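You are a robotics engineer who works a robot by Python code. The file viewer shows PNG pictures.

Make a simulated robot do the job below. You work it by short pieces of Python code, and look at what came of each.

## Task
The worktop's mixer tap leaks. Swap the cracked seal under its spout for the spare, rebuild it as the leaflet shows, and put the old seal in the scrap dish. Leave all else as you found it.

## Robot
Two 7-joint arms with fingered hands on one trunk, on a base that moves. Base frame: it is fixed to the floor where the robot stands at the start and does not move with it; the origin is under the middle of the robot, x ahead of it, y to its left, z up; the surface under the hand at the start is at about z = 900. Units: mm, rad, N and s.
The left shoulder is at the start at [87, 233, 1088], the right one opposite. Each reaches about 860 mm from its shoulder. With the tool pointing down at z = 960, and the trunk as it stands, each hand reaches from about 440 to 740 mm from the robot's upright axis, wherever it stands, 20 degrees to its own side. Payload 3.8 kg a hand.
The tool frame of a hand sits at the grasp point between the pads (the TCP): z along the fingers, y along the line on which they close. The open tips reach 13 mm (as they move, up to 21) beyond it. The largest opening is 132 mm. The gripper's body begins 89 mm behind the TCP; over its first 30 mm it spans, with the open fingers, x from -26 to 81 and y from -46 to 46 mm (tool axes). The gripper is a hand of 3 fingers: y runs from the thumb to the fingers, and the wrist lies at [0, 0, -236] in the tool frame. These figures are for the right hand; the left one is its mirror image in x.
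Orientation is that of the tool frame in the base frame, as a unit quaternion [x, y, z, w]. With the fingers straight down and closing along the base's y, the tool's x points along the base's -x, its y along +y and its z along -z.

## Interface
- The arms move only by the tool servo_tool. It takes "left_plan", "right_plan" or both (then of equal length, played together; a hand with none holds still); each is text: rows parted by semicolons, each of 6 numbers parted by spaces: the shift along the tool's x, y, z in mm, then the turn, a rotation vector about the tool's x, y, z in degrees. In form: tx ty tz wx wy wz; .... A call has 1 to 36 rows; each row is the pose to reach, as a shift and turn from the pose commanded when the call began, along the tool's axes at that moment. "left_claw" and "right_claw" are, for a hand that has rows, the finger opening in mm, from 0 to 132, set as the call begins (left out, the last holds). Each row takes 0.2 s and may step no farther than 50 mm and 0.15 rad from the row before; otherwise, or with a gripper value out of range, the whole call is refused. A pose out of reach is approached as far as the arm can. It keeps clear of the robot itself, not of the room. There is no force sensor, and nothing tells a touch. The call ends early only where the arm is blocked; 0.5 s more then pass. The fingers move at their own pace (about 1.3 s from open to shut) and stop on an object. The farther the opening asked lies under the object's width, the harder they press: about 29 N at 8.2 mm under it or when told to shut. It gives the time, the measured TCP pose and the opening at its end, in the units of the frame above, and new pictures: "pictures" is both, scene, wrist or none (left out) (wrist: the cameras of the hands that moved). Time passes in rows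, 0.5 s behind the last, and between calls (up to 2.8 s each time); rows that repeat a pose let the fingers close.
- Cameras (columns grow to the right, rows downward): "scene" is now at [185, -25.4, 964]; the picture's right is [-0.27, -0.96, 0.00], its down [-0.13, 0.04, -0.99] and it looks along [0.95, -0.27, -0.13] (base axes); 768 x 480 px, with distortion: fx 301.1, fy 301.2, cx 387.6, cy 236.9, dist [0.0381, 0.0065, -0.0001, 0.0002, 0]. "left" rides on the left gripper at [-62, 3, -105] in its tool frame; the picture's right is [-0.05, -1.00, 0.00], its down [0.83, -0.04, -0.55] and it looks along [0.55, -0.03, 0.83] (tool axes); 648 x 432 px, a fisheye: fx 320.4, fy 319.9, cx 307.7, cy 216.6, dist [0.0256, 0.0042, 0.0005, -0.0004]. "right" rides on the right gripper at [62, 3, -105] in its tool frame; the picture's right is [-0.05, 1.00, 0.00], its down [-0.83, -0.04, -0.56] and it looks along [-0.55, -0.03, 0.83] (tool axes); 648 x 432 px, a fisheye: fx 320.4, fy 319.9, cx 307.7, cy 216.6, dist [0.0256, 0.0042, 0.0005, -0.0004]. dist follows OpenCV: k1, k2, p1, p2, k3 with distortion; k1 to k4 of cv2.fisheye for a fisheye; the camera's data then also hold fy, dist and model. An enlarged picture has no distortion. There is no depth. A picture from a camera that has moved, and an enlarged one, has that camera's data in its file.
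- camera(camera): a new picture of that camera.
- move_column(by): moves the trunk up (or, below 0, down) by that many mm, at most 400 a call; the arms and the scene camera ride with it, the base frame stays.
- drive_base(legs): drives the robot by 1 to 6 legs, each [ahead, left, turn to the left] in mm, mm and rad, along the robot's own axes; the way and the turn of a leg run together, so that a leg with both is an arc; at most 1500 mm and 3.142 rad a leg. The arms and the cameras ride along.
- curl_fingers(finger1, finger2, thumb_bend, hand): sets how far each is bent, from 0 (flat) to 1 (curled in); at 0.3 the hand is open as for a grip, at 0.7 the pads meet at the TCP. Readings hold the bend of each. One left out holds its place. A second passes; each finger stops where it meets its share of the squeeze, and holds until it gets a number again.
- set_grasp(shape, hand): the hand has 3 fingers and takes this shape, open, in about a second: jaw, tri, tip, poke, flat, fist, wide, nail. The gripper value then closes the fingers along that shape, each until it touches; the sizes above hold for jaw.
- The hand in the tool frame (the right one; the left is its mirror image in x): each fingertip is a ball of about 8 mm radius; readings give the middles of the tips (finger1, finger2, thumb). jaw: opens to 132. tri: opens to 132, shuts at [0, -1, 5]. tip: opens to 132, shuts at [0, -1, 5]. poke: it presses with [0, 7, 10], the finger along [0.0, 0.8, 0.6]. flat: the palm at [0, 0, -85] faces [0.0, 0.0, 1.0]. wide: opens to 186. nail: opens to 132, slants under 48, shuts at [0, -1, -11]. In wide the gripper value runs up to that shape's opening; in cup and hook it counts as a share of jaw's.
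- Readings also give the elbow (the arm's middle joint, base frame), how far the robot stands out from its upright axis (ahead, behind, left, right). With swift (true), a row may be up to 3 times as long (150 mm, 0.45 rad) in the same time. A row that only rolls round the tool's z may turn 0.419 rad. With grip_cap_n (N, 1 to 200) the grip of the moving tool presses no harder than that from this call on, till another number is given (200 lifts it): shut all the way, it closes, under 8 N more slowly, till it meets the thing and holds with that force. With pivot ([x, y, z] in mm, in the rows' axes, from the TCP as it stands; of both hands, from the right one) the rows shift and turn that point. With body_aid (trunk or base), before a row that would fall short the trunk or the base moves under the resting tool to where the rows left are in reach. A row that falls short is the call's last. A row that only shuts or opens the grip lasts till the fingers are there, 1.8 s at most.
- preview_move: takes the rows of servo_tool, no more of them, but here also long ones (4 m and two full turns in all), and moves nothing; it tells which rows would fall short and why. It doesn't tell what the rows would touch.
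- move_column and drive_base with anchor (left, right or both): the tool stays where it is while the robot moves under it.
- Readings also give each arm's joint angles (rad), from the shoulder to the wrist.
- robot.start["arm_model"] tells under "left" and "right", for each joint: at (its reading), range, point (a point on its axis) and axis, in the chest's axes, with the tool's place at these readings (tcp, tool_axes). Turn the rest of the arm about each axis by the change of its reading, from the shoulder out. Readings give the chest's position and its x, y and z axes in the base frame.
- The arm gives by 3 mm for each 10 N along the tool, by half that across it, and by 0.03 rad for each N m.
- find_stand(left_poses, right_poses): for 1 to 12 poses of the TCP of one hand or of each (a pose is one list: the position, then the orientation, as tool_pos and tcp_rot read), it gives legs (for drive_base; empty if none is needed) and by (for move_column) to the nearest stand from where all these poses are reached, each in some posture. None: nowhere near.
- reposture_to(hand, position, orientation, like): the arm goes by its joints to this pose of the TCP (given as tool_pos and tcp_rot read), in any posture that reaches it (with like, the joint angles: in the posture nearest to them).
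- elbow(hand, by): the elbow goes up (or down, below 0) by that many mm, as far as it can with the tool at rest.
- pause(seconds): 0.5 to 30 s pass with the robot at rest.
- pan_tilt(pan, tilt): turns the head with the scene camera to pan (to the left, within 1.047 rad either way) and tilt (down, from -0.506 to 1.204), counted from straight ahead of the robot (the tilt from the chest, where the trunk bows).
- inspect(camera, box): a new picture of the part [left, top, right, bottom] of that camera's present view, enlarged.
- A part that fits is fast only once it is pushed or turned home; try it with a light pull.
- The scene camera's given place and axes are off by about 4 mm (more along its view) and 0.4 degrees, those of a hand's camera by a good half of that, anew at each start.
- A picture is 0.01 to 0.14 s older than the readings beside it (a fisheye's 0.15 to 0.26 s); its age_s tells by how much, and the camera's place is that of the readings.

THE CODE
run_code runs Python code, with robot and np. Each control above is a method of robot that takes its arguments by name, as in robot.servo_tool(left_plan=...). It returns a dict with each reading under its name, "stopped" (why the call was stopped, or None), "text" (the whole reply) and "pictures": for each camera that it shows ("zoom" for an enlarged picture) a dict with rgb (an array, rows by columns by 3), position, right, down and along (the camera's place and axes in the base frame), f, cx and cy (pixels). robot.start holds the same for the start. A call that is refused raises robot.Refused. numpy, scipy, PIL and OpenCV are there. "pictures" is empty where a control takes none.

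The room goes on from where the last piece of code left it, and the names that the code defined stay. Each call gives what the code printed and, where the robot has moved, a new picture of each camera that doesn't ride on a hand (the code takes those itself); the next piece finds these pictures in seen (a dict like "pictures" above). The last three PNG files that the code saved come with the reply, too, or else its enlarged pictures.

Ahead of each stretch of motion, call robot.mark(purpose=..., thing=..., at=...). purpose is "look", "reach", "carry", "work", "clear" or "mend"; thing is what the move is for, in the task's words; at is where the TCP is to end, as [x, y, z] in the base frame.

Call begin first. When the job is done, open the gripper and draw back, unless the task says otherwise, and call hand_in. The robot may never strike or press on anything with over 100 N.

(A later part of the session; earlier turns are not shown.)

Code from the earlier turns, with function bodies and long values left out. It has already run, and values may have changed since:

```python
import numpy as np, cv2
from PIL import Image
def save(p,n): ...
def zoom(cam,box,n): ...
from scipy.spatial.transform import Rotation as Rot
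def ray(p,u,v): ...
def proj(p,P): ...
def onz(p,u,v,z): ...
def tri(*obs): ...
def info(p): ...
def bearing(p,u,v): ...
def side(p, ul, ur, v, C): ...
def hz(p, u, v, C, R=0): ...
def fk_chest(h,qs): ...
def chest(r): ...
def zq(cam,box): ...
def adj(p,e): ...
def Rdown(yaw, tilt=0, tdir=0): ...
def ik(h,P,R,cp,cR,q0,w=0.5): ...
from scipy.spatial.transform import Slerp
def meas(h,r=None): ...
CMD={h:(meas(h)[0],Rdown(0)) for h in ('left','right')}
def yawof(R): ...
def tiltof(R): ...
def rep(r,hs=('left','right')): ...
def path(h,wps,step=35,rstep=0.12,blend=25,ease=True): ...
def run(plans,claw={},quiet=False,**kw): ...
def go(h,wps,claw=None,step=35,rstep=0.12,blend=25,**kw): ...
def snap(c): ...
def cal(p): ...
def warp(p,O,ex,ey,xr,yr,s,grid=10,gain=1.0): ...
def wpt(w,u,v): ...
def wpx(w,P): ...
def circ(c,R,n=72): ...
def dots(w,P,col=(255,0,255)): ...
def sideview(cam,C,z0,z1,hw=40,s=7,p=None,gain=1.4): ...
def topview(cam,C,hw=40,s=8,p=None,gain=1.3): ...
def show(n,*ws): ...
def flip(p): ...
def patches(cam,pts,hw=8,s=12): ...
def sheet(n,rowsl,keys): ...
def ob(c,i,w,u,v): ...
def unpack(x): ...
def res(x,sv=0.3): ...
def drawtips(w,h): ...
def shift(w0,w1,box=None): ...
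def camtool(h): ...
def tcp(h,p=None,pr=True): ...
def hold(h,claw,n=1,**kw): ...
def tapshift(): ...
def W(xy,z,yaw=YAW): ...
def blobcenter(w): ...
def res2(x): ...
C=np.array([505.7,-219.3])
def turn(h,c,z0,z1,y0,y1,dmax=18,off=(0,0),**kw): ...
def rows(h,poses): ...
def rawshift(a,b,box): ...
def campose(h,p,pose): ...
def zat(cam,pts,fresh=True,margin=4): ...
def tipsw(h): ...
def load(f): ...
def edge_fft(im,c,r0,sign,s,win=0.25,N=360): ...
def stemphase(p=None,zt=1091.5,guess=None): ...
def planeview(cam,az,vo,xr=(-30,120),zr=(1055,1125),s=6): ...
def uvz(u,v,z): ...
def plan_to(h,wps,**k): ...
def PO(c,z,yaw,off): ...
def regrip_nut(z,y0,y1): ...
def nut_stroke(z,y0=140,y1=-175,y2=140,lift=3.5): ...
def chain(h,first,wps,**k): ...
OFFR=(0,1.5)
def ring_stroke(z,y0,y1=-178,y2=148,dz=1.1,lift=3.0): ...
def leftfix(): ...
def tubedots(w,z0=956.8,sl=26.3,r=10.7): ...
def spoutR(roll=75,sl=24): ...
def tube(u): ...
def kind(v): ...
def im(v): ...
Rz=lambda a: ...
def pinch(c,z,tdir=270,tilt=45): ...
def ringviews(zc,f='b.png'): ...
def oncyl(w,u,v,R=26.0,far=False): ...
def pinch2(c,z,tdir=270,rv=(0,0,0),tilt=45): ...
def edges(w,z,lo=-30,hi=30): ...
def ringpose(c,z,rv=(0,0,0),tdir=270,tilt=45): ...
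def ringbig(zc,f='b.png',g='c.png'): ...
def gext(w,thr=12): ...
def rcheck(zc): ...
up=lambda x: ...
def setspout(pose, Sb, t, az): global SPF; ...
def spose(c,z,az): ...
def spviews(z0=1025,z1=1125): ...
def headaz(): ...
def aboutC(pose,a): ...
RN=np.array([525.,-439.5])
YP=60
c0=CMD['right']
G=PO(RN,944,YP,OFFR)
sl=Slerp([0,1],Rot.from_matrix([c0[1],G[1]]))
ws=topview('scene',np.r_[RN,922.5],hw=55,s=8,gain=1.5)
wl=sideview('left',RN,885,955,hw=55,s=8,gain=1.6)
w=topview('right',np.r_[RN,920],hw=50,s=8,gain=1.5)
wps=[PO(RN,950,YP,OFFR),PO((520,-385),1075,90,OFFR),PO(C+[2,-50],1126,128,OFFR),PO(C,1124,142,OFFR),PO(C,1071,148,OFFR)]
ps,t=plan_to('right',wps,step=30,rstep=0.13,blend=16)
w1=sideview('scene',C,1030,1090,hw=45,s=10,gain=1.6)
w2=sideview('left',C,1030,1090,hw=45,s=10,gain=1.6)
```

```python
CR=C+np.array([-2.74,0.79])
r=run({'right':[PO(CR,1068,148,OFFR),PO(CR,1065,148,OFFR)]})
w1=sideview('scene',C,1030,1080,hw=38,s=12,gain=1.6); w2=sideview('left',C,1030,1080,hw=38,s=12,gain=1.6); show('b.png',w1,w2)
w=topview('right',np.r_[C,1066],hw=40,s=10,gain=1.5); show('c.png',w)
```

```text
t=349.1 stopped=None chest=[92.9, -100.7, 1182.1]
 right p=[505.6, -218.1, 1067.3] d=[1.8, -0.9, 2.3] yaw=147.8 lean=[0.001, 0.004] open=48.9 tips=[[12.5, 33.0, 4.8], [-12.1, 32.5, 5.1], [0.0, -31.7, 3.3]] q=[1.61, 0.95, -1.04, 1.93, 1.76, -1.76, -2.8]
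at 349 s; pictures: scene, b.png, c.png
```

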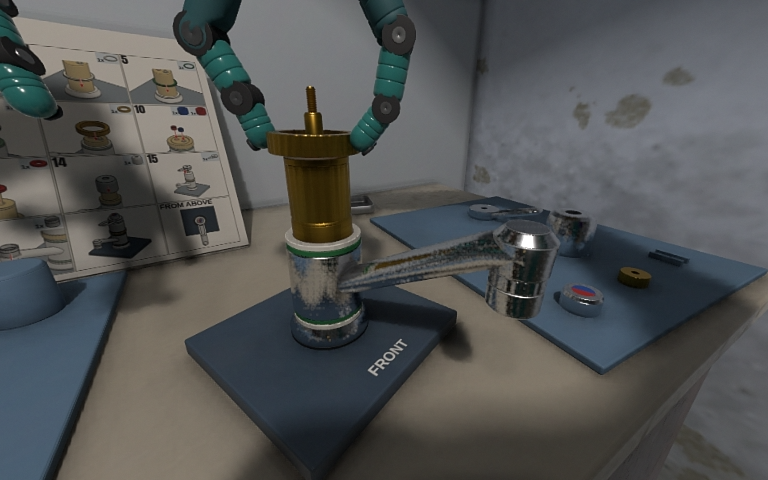

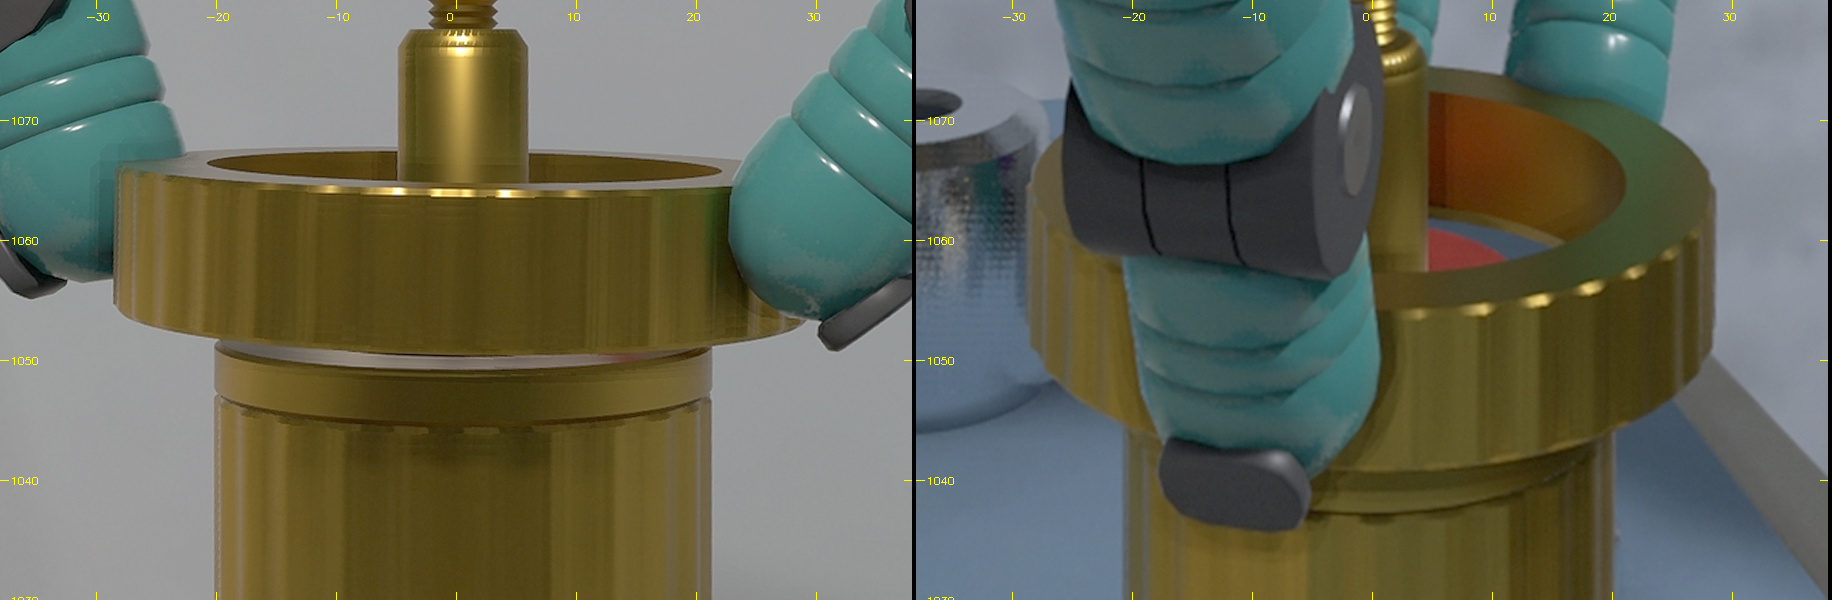

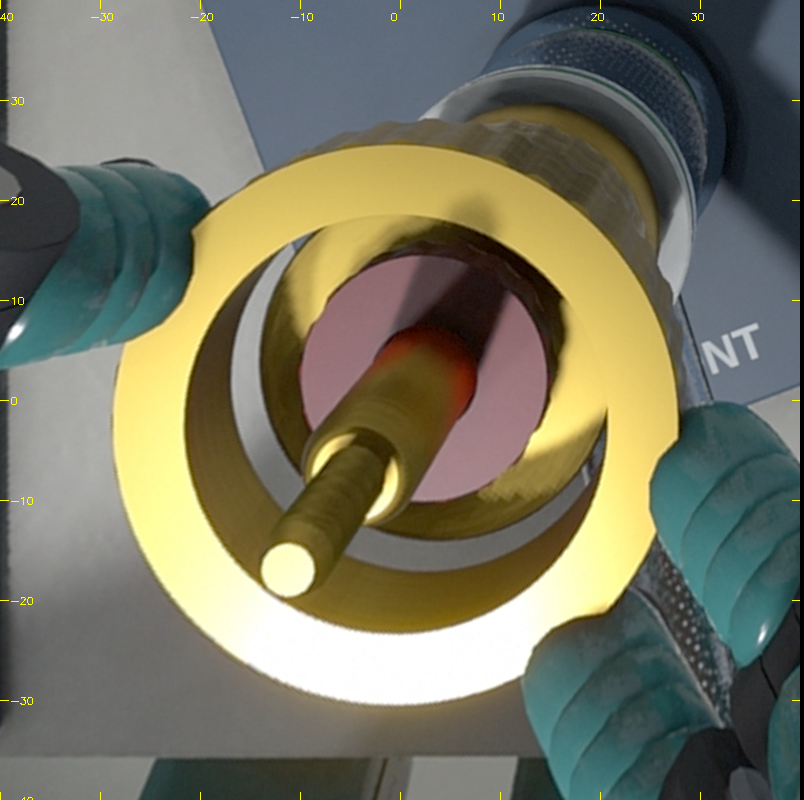

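```python
r=run({'right':[PO(CR,z,148,OFFR) for z in (1063.5,1061,1057,1051,1044,1037,1031,1026,1023.5)]})
def nutviews(z0=980,z1=1035):
    w1=sideview('scene',C,z0,z1,hw=38,s=12,gain=1.6); w2=sideview('left',C,z0,z1,hw=38,s=12,gain=1.6); show('b.png',w1,w2); return w1,w2
_=nutviews()
```

```text
t=351.2 stopped=None chest=[93.2, -100.8, 1182.2]
 right p=[502.8, -217.6, 1023.8] d=[-1.0, -0.4, 0.3] yaw=147.7 lean=[0.001, 0.004] open=48.9 tips=[[12.5, 33.0, 4.8], [-12.7, 32.1, 5.7], [0.3, -33.2, 4.5]] q=[1.53, 0.94, -1.07, 1.97, 1.68, -1.7, -2.79]
at 351 s; pictures: scene, b.png
```

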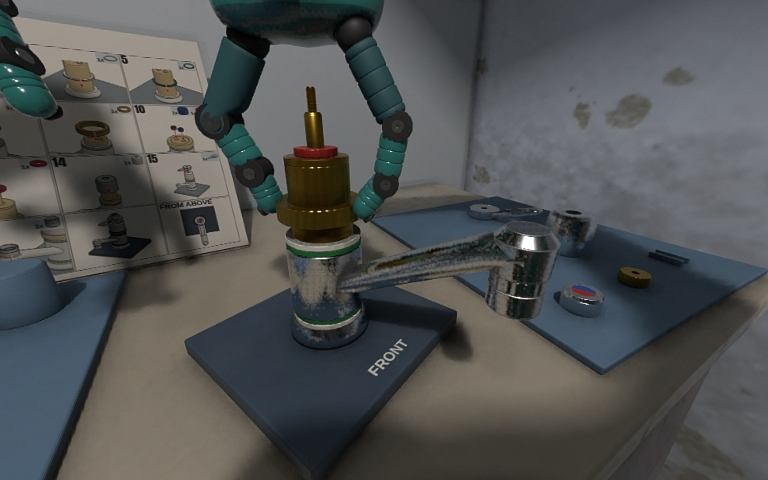

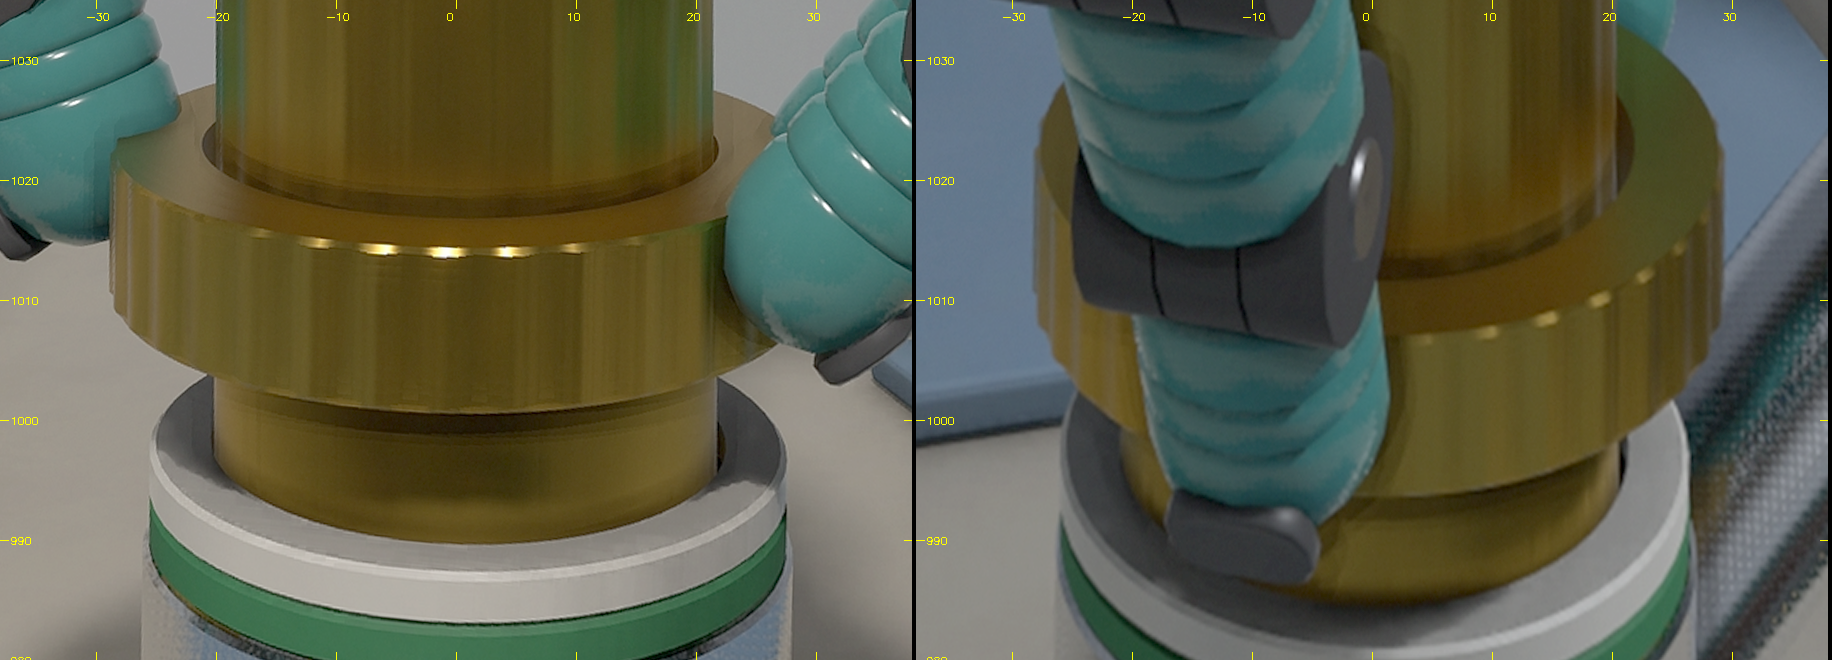

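```python
CR=CR+np.array([1.1,-0.8])
r=run({'right':[PO(CR,z,148,OFFR) for z in (1023,1021.5,1019.5,1017.5,1015.5,1014.2)]})
_=nutviews(975,1030)
```

```text
t=352.6 stopped=None chest=[92.7, -100.5, 1182.1]
 right p=[503.7, -219.4, 1014.5] d=[-1.2, -1.4, 0.3] yaw=147.8 lean=[-0.001, 0.002] open=48.9 tips=[[12.5, 33.0, 4.8], [-12.7, 32.1, 5.7], [0.3, -33.2, 4.5]] q=[1.52, 0.94, -1.08, 1.97, 1.66, -1.69, -2.79]
at 353 s; pictures: scene, b.png
```

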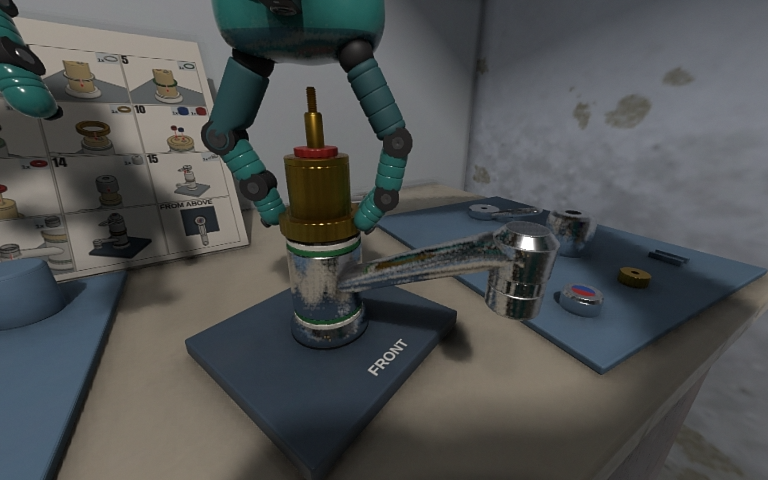

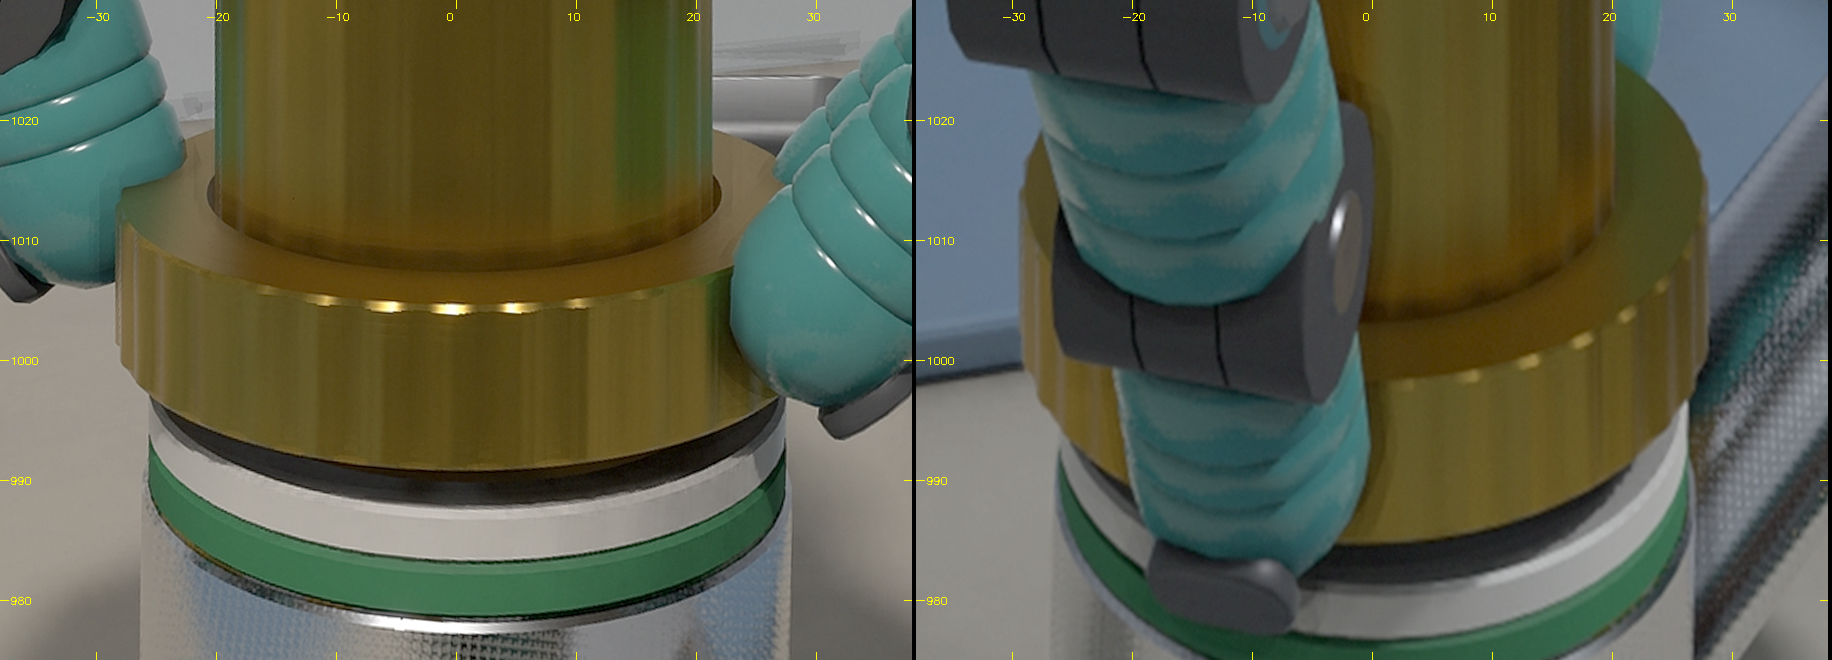

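```python
CT_=C+np.array([-1.0,0.5])
robot.mark(purpose='work',thing='ring nut',at=list(map(float,PO(CT_,1012.5,-178,OFFR)[0])))
n=22; v=np.ones(n); v[0]=0.4; v[1]=0.8; v[-1]=0.6; t=np.cumsum(v)/v.sum()
ps=[PO(CR+(CT_-CR)*min(1,k*3),1014.2-0.3*min(1,k*8)-1.36*k,148-326*k,OFFR) for k in t]
r=run({'right':ps})
def hl(w,xr=(-8,8),zr=(995,1020)):
    a=w['raw'].astype(float).sum(2); u0,u1=[int((x-w['xr'][0])*w['s']) for x in xr]; v1,v0=[int((w['yr'][1]-z)*w['s']) for z in zr]
    b=a[max(v0,0):v1,u0:u1].max(1); b=np.convolve(b,np.ones(3)/3,'same'); return w['yr'][1]-(np.argmax(b)+max(v0,0))/w['s']
w1,w2=nutviews(975,1030); print(hl(w1,zr=(995,1007)))
```

```text
t=357.5 stopped=None chest=[91.1, -101.6, 1184.1]
 right p=[504.1, -218.4, 1013.5] d=[-0.5, -1.1, 1.0] yaw=-178.3 lean=[0.0, -0.004] open=49.0 tips=[[12.5, 33.0, 4.8], [-12.7, 32.1, 5.7], [0.3, -33.2, 4.5]] q=[1.71, 0.99, -1.34, 1.97, 1.76, -1.5, 2.88]
1002.25
at 357 s; pictures: scene, b.png
```

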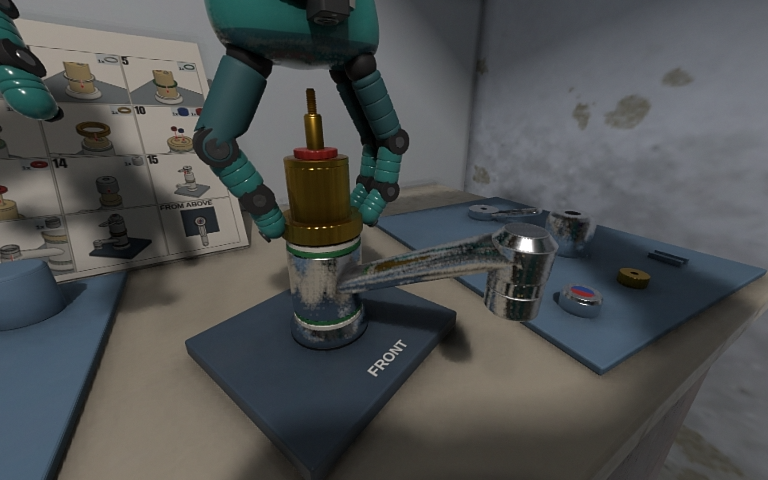

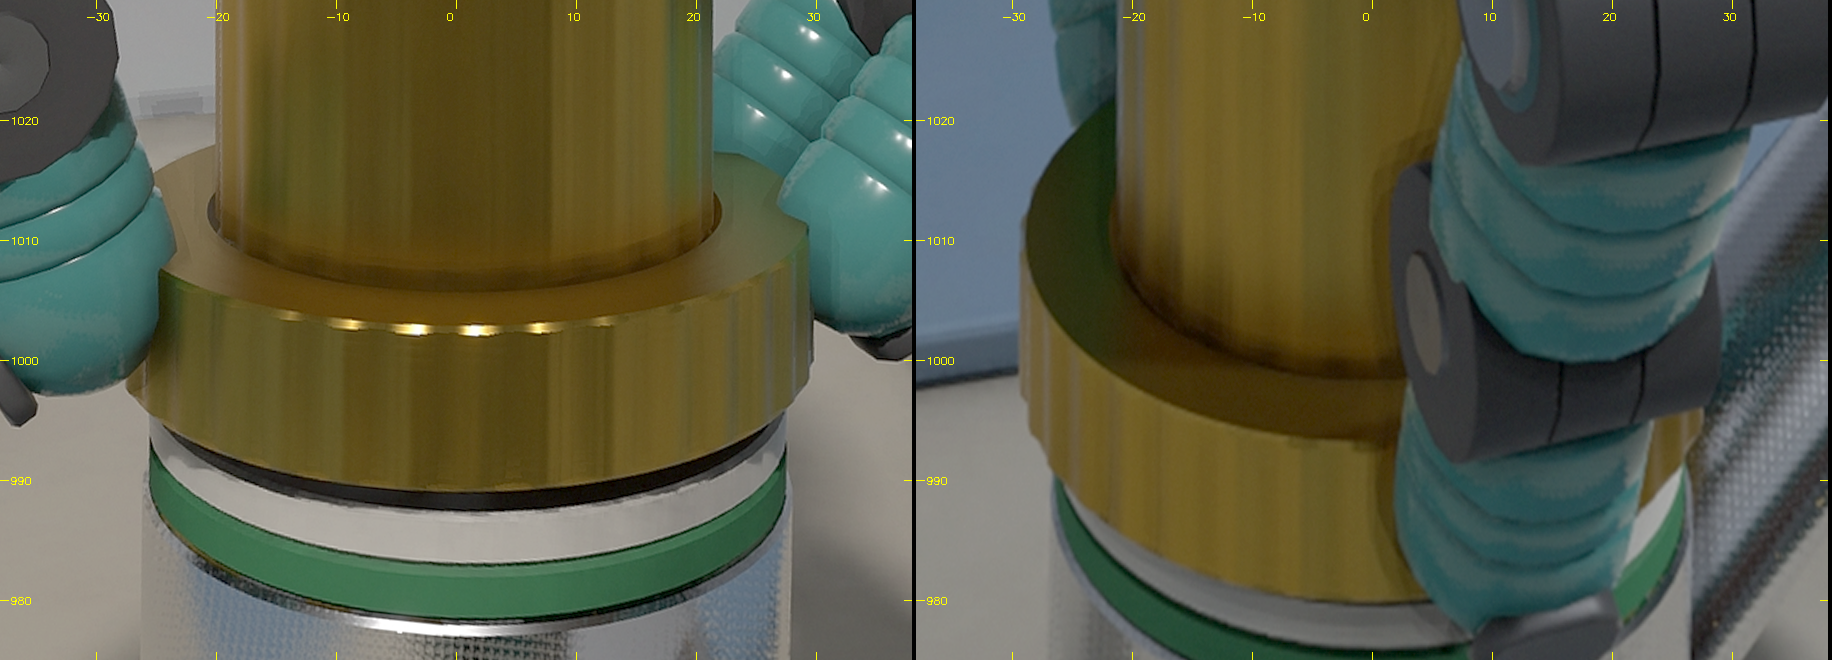

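```python
def rewind(z0,z1,y0=-178,y1=148,claw=68):
    ps=[PO(CT_,z0,y0,OFFR)]*2+turn('right',CT_,z0,z1,y0,y1,off=OFFR,dmax=23)
    return run({'right':ps},{'right':claw},quiet=True)
def cw(z,y0,y1,dmax=16,grip=True):
    if grip: r=run({'right':[PO(CT_,z,y0,OFFR)]*3},{'right':42},quiet=True); print(r['right_fingertips'],r['right_opening'])
    return run({'right':turn('right',CT_,z,z-1.5*(y0-y1)/360,y0,y1,off=OFFR,dmax=dmax)})
r=rewind(1012.5,1011)
w1,w2=nutviews(975,1030); print(hl(w1,zr=(995,1007)))
```

```text
1002.9166666666666
at 362 s; pictures: scene, b.png
```

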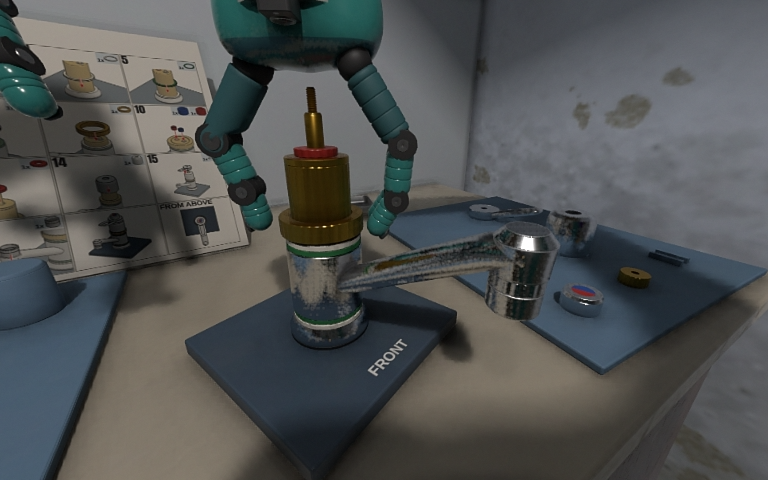

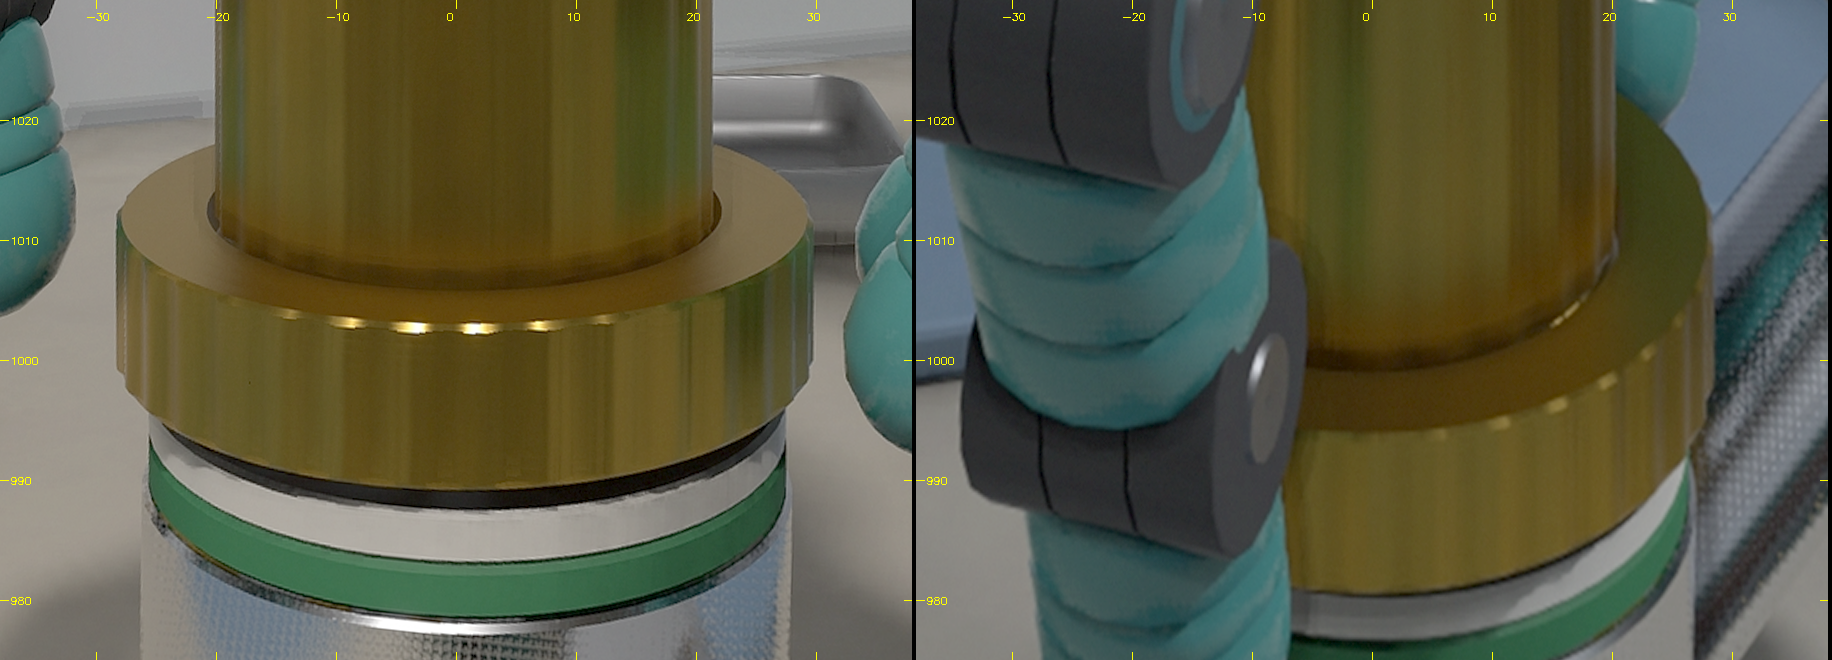

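```python
r=cw(1011,148,-178); w1,w2=nutviews(975,1030); print(hl(w1,zr=(995,1007)))
r=rewind(1009.6,1009.4)
r=cw(1009.4,148,-178); w1,w2=nutviews(975,1030); print(hl(w1,zr=(995,1007)))
```

```text
[[12.0, 32.8, 4.5], [-11.5, 33.2, 5.7], [0.0, -31.9, 3.1]] 49.5
t=368.6 stopped=None chest=[92.7, -101.3, 1183.3]
 right p=[505.1, -218.9, 1009.7] d=[0.5, -1.6, 0.1] yaw=-178.2 lean=[0.0, -0.004] open=48.8 tips=[[12.0, 32.8, 4.5], [-11.5, 33.2, 5.7], [0.4, -32.9, 4.9]] q=[1.7, 0.99, -1.33, 1.98, 1.75, -1.5, 2.88]
1001.0
[[11.6, 32.0, 5.5], [-12.0, 32.7, 5.8], [0.1, -33.7, 4.3]] 49.2
t=379.8 stopped=None chest=[94.0, -100.5, 1183.1]
 right p=[505.2, -217.2, 1009.0] d=[0.6, 0.1, 1.0] yaw=-178.1 lean=[0.0, 0.0] open=49.2 tips=[[11.6, 32.0, 5.5], [-12.0, 32.7, 5.8], [0.1, -33.7, 4.3]] q=[1.69, 0.99, -1.32, 1.98, 1.74, -1.51, 2.88]
999.4166666666666
at 380 s; pictures: scene, b.png
```

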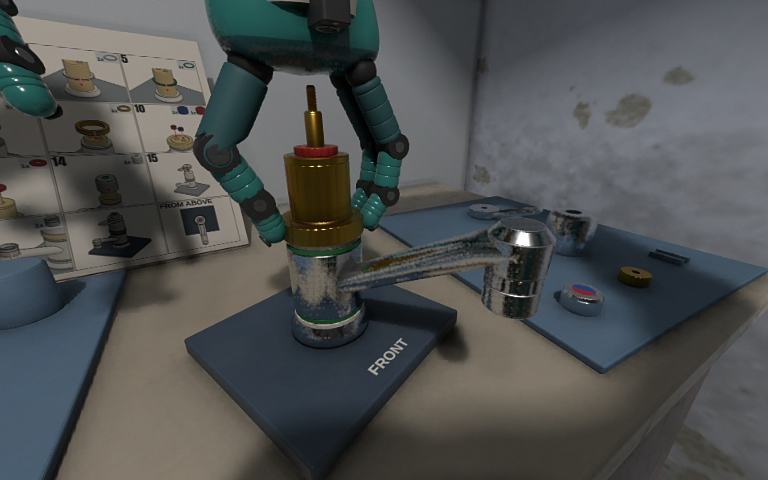

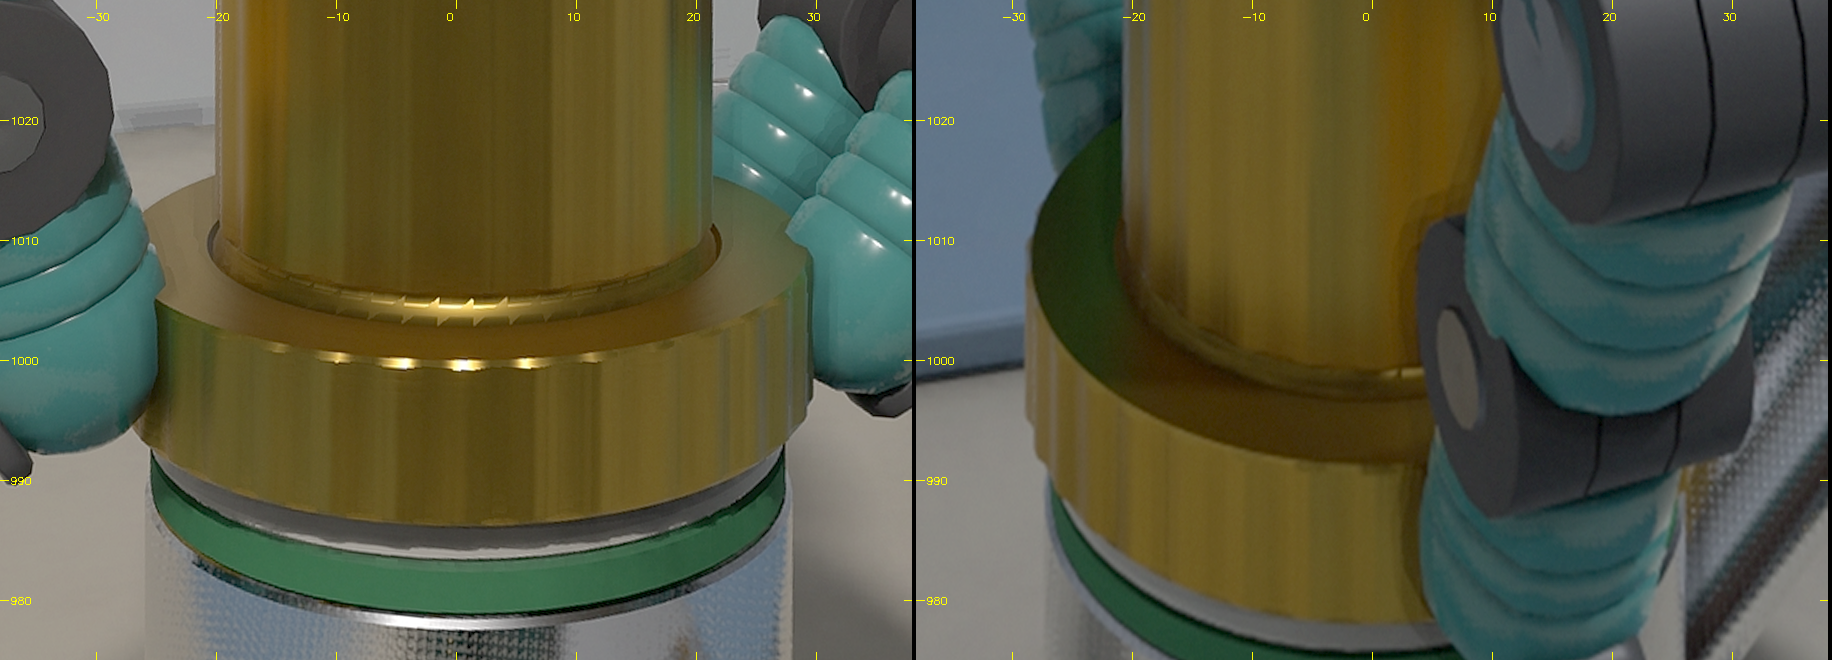

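```python
r=rewind(1008.1,1007.5,-178,-5)
r=cw(1007.5,-5,-85,dmax=14)
def knurl(w):
    a=w['raw'].astype(float).sum(2); z=hl(w,zr=(996,1002)); v=int((w['yr'][1]-z)*w['s']); b=a[v-9:v+5].max(0); b=np.convolve(b,np.ones(7)/7,'same'); xs=w['xr'][0]+np.arange(len(b))/w['s']
    from scipy.signal import find_peaks
    pk,_=find_peaks(b,prominence=60,distance=30); return round(z,2),[round(float(np.degrees(np.arcsin((xs[k]-0.7)*0.865/28.8))),1) for k in pk if abs(xs[k])<13]
w1,w2=nutviews(975,1030); print(knurl(w1))
def plateview():
    w=topview('scene',np.r_[C,918.3],hw=105,s=4,gain=1.6); return w
PL0=plateview(); show('c.png',PL0)
```

```text
[[11.8, 32.8, 4.9], [-12.1, 32.9, 5.2], [0.9, -32.6, 2.8]] 49.3
t=386.2 stopped=None chest=[93.6, -100.6, 1183.4]
 right p=[505.5, -219.6, 1006.4] d=[2.3, -0.7, -0.8] yaw=-85.0 lean=[0.001, 0.004] open=49.4 tips=[[11.8, 32.8, 4.9], [-12.1, 32.9, 5.2], [0.9, -32.6, 2.8]] q=[1.63, 0.98, -1.25, 1.99, 1.71, -1.55, 1.26]
(np.float64(998.83), [-17.2, -7.5, 0.8, 9.9])
at 386 s; pictures: scene, b.png, c.png
```

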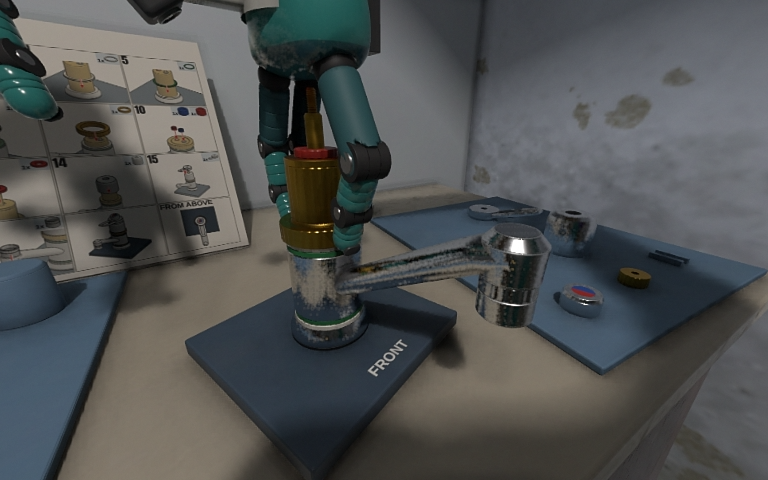

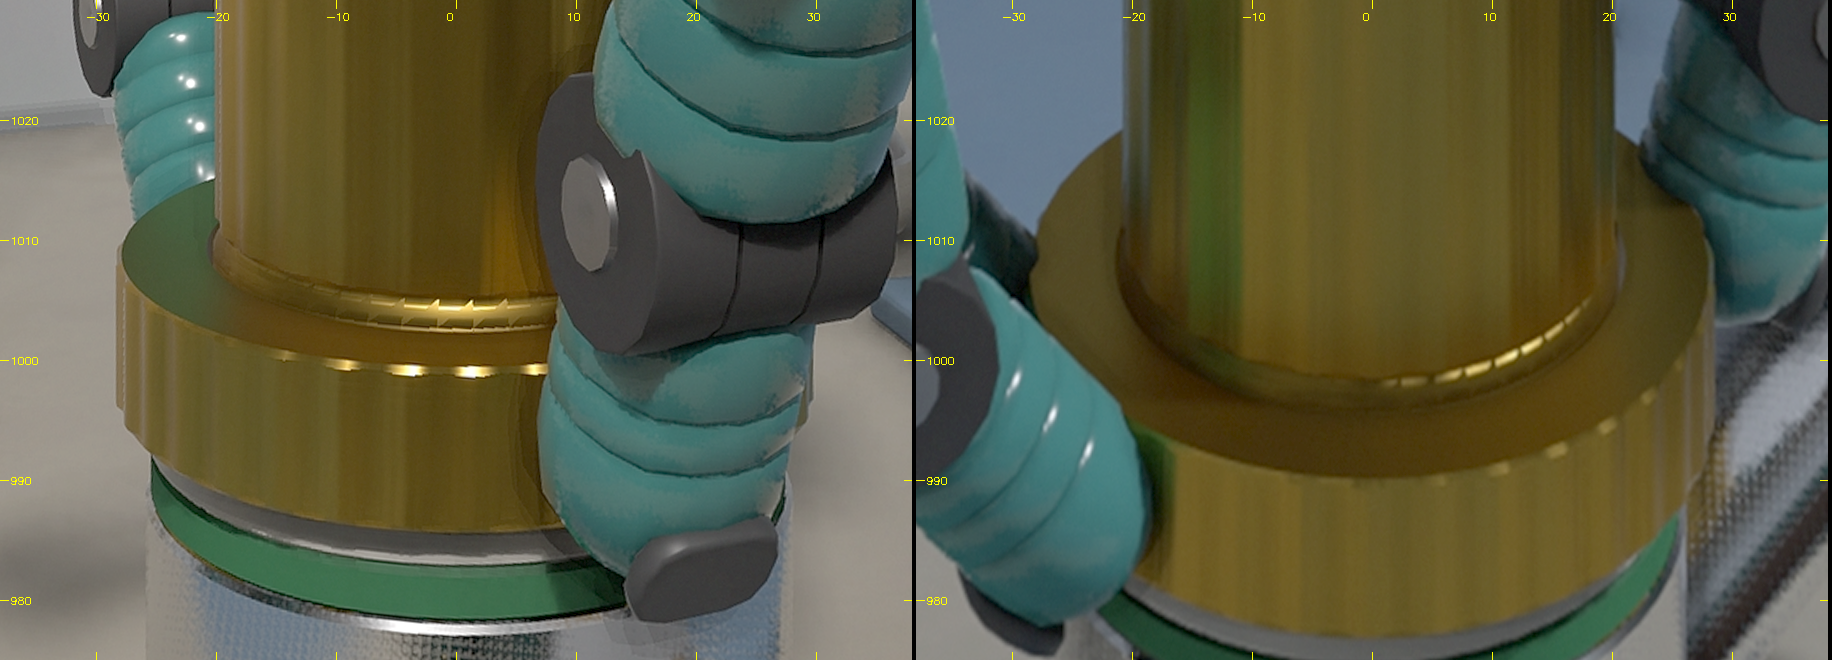

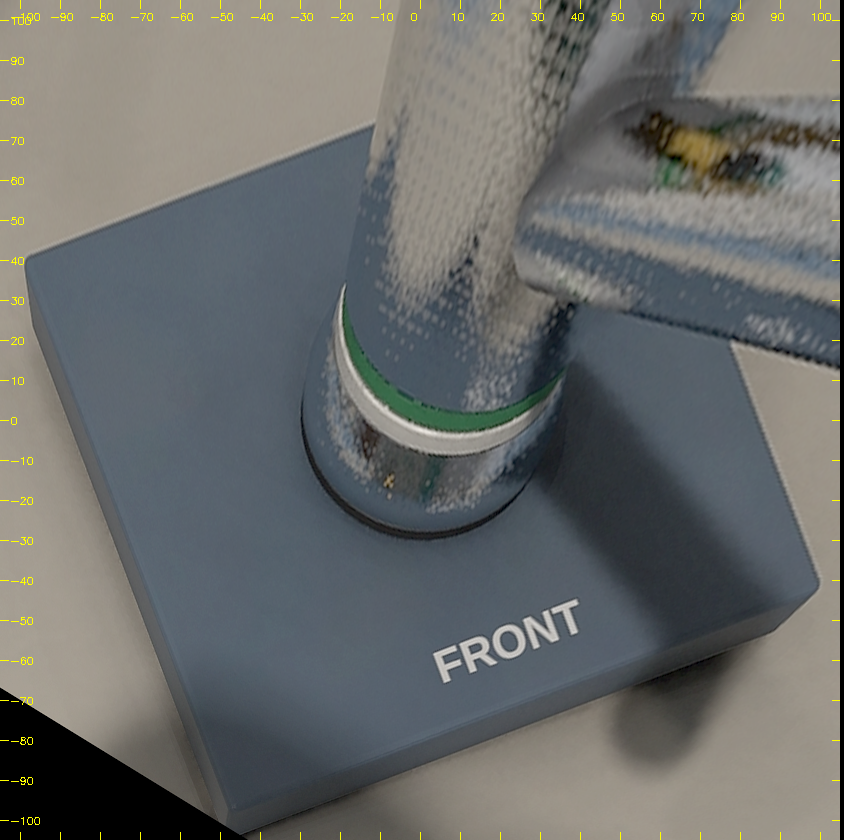

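```python
YW=-85
def nutstep(d):
    global YW
    n=int(np.ceil(abs(d)/6)); ps=[PO(CT_,1007.1,YW-d*(k+1)/n,OFFR) for k in range(n)]; YW-=d
    r=run({'right':ps},quiet=True); P,R=tcp('right',pr=False)
    w1=sideview('scene',C,975,1030,hw=38,s=12,gain=1.6); print(YW,'hand yaw',round(yawof(R),2),knurl(w1),r['right_fingertips']); return w1
w1=nutstep(15)
PL1=plateview(); print(shift(PL0,PL1))
wr=topview('right',np.r_[C,1010.5],hw=45,s=9,gain=1.4); show('b.png',w1,wr)
```

```text
-100 hand yaw -99.67 (np.float64(999.0), [-20.7, -10.9, -6.2, 8.7]) [[12.5, 31.7, 4.6], [-12.1, 32.9, 5.2], [0.9, -32.6, 2.8]]
(np.float32(-0.12), np.float32(-0.05), 0.963)
at 387 s; pictures: scene, b.png
```

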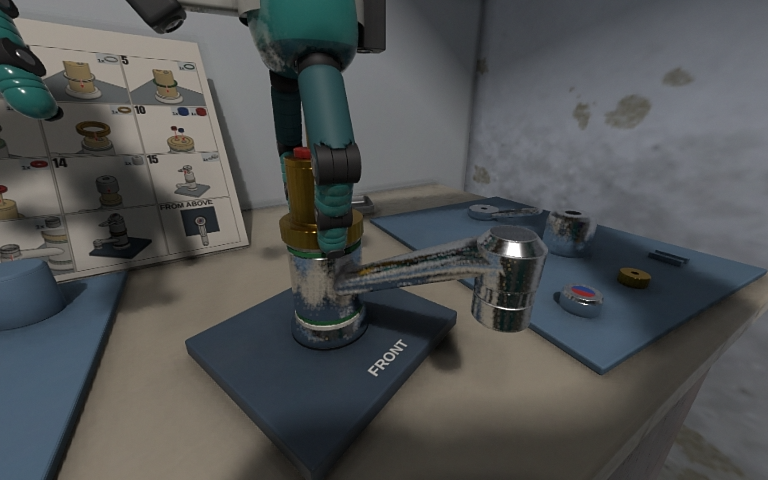

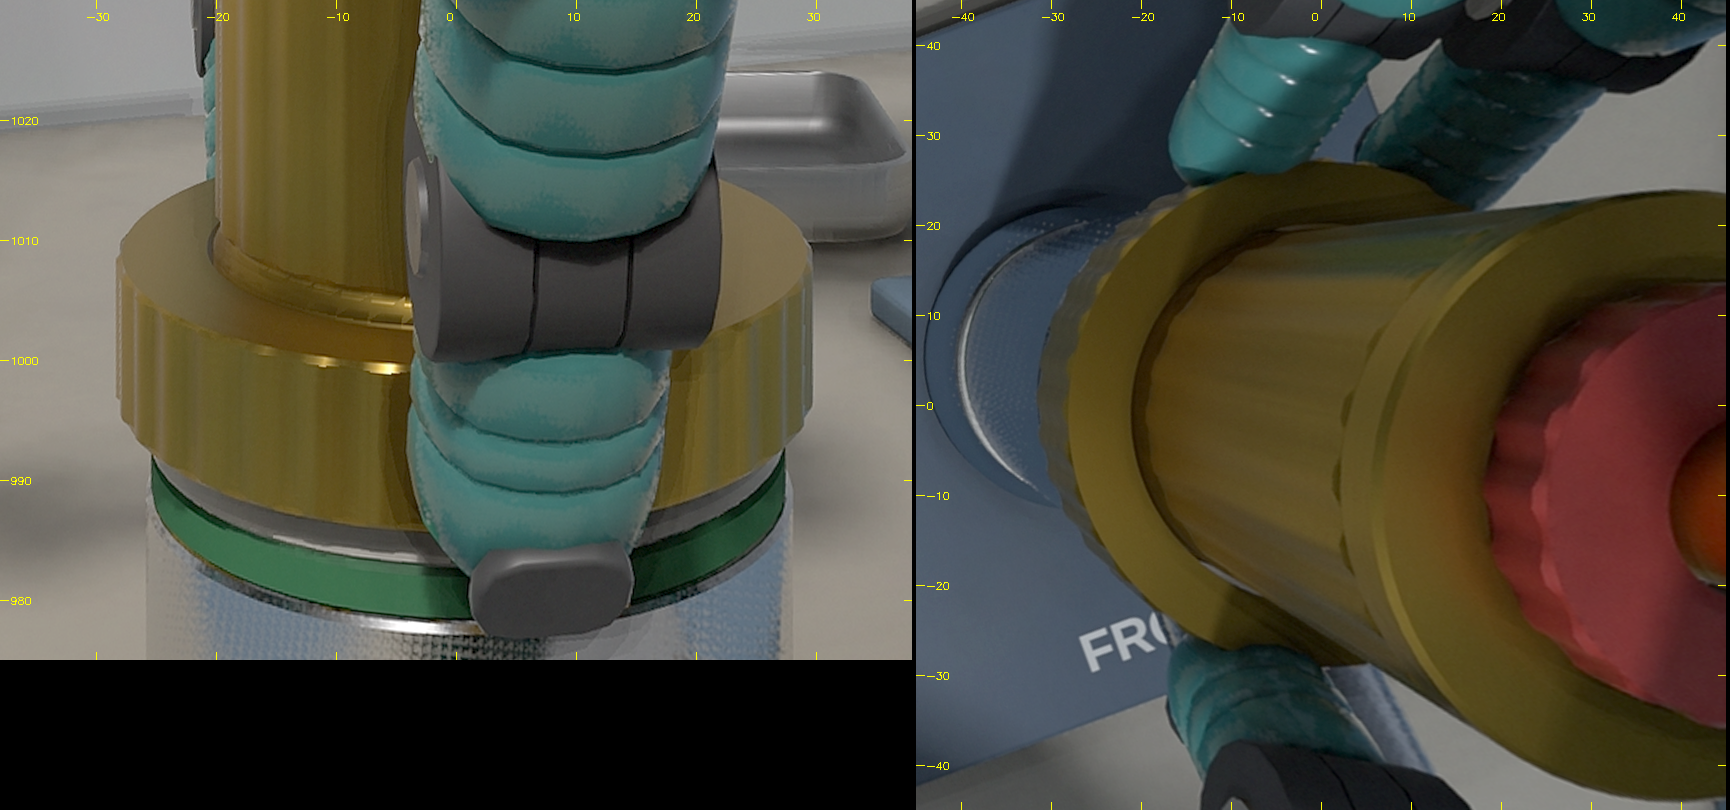

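```python
def knurlstrip(cam,z=1004.5):
    # unrolled picture of the nut's side, by azimuth
    p=zat(cam,list(circ(np.r_[C,998],30,8))+list(circ(np.r_[C,1011],30,8))); q=cal(p)
    az0=np.degrees(np.arctan2(*(q['position'][:2]-C)[::-1])); a=np.radians(az0+np.arange(-70,70,0.1)); zs=np.arange(1012,996,-0.1)
    P=np.stack([C[0]+28.6*np.cos(a)[None]+0*zs[:,None],C[1]+28.6*np.sin(a)[None]+0*zs[:,None],zs[:,None]+0*a[None]],-1)
    uv=proj(q,P.reshape(-1,3)).reshape(P.shape[:2]+(2,)).astype(np.float32); im=cv2.remap(p['rgb'],uv[...,0],uv[...,1],cv2.INTER_CUBIC)
    return (255*(im/255.)**(1/1.7)).astype(np.uint8)
KS=[(knurlstrip('scene'),knurlstrip('left'))]
w1=nutstep(7); KS.append((knurlstrip('scene'),knurlstrip('left')))
print(shift(PL0,plateview()))
Image.fromarray(np.vstack([k[0] for k in KS]+[k[1] for k in KS])).save('b.png')
```

```text
-107 hand yaw -106.76 (np.float64(996.75), [-16.6]) [[12.5, 31.7, 4.6], [-12.1, 32.9, 5.2], [-0.2, -33.5, 3.5]]
(np.float32(-0.05), np.float32(-0.19), 0.946)
at 388 s; pictures: scene, b.png
```

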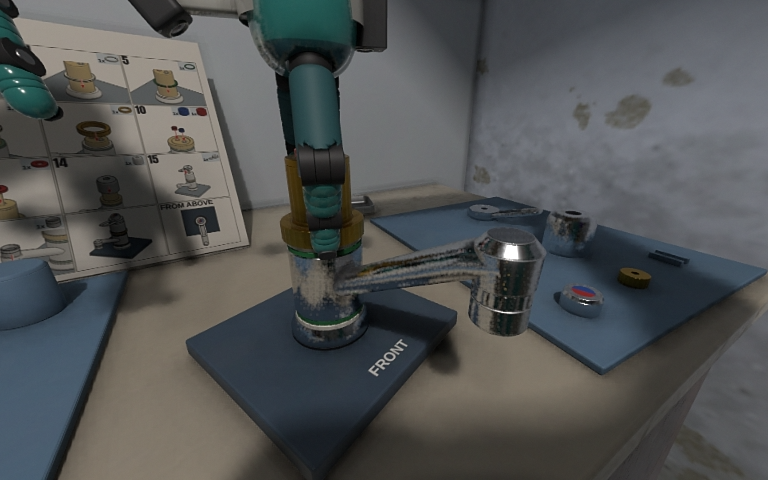

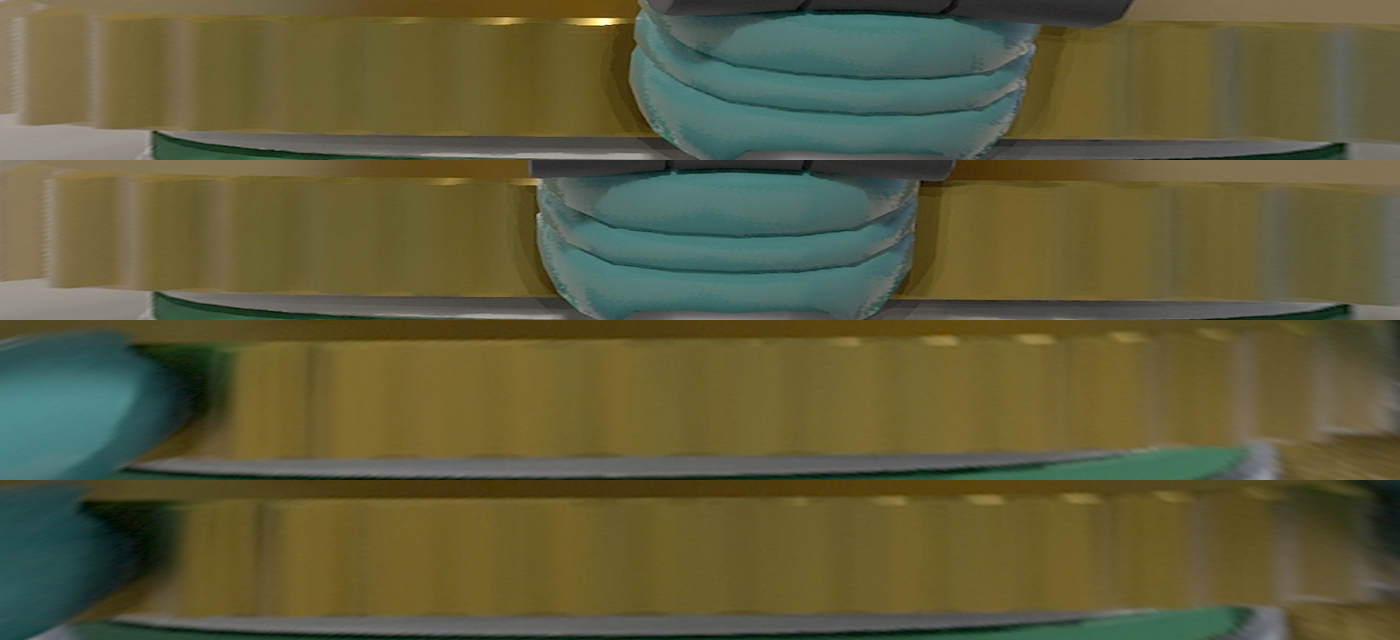

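```python
w1=nutstep(7); KS.append((knurlstrip('scene'),knurlstrip('left')))
print(shift(PL0,plateview()))
Image.fromarray(np.vstack([k[0] for k in KS]+[k[1] for k in KS])).save('b.png')
```

```text
-114 hand yaw -113.63 (np.float64(999.67), [-10.3, 13.7]) [[12.5, 31.7, 4.6], [-12.1, 32.9, 5.2], [-0.2, -33.5, 3.5]]
(np.float32(-0.13), np.float32(-0.04), 0.919)
at 389 s; pictures: scene, b.png
```

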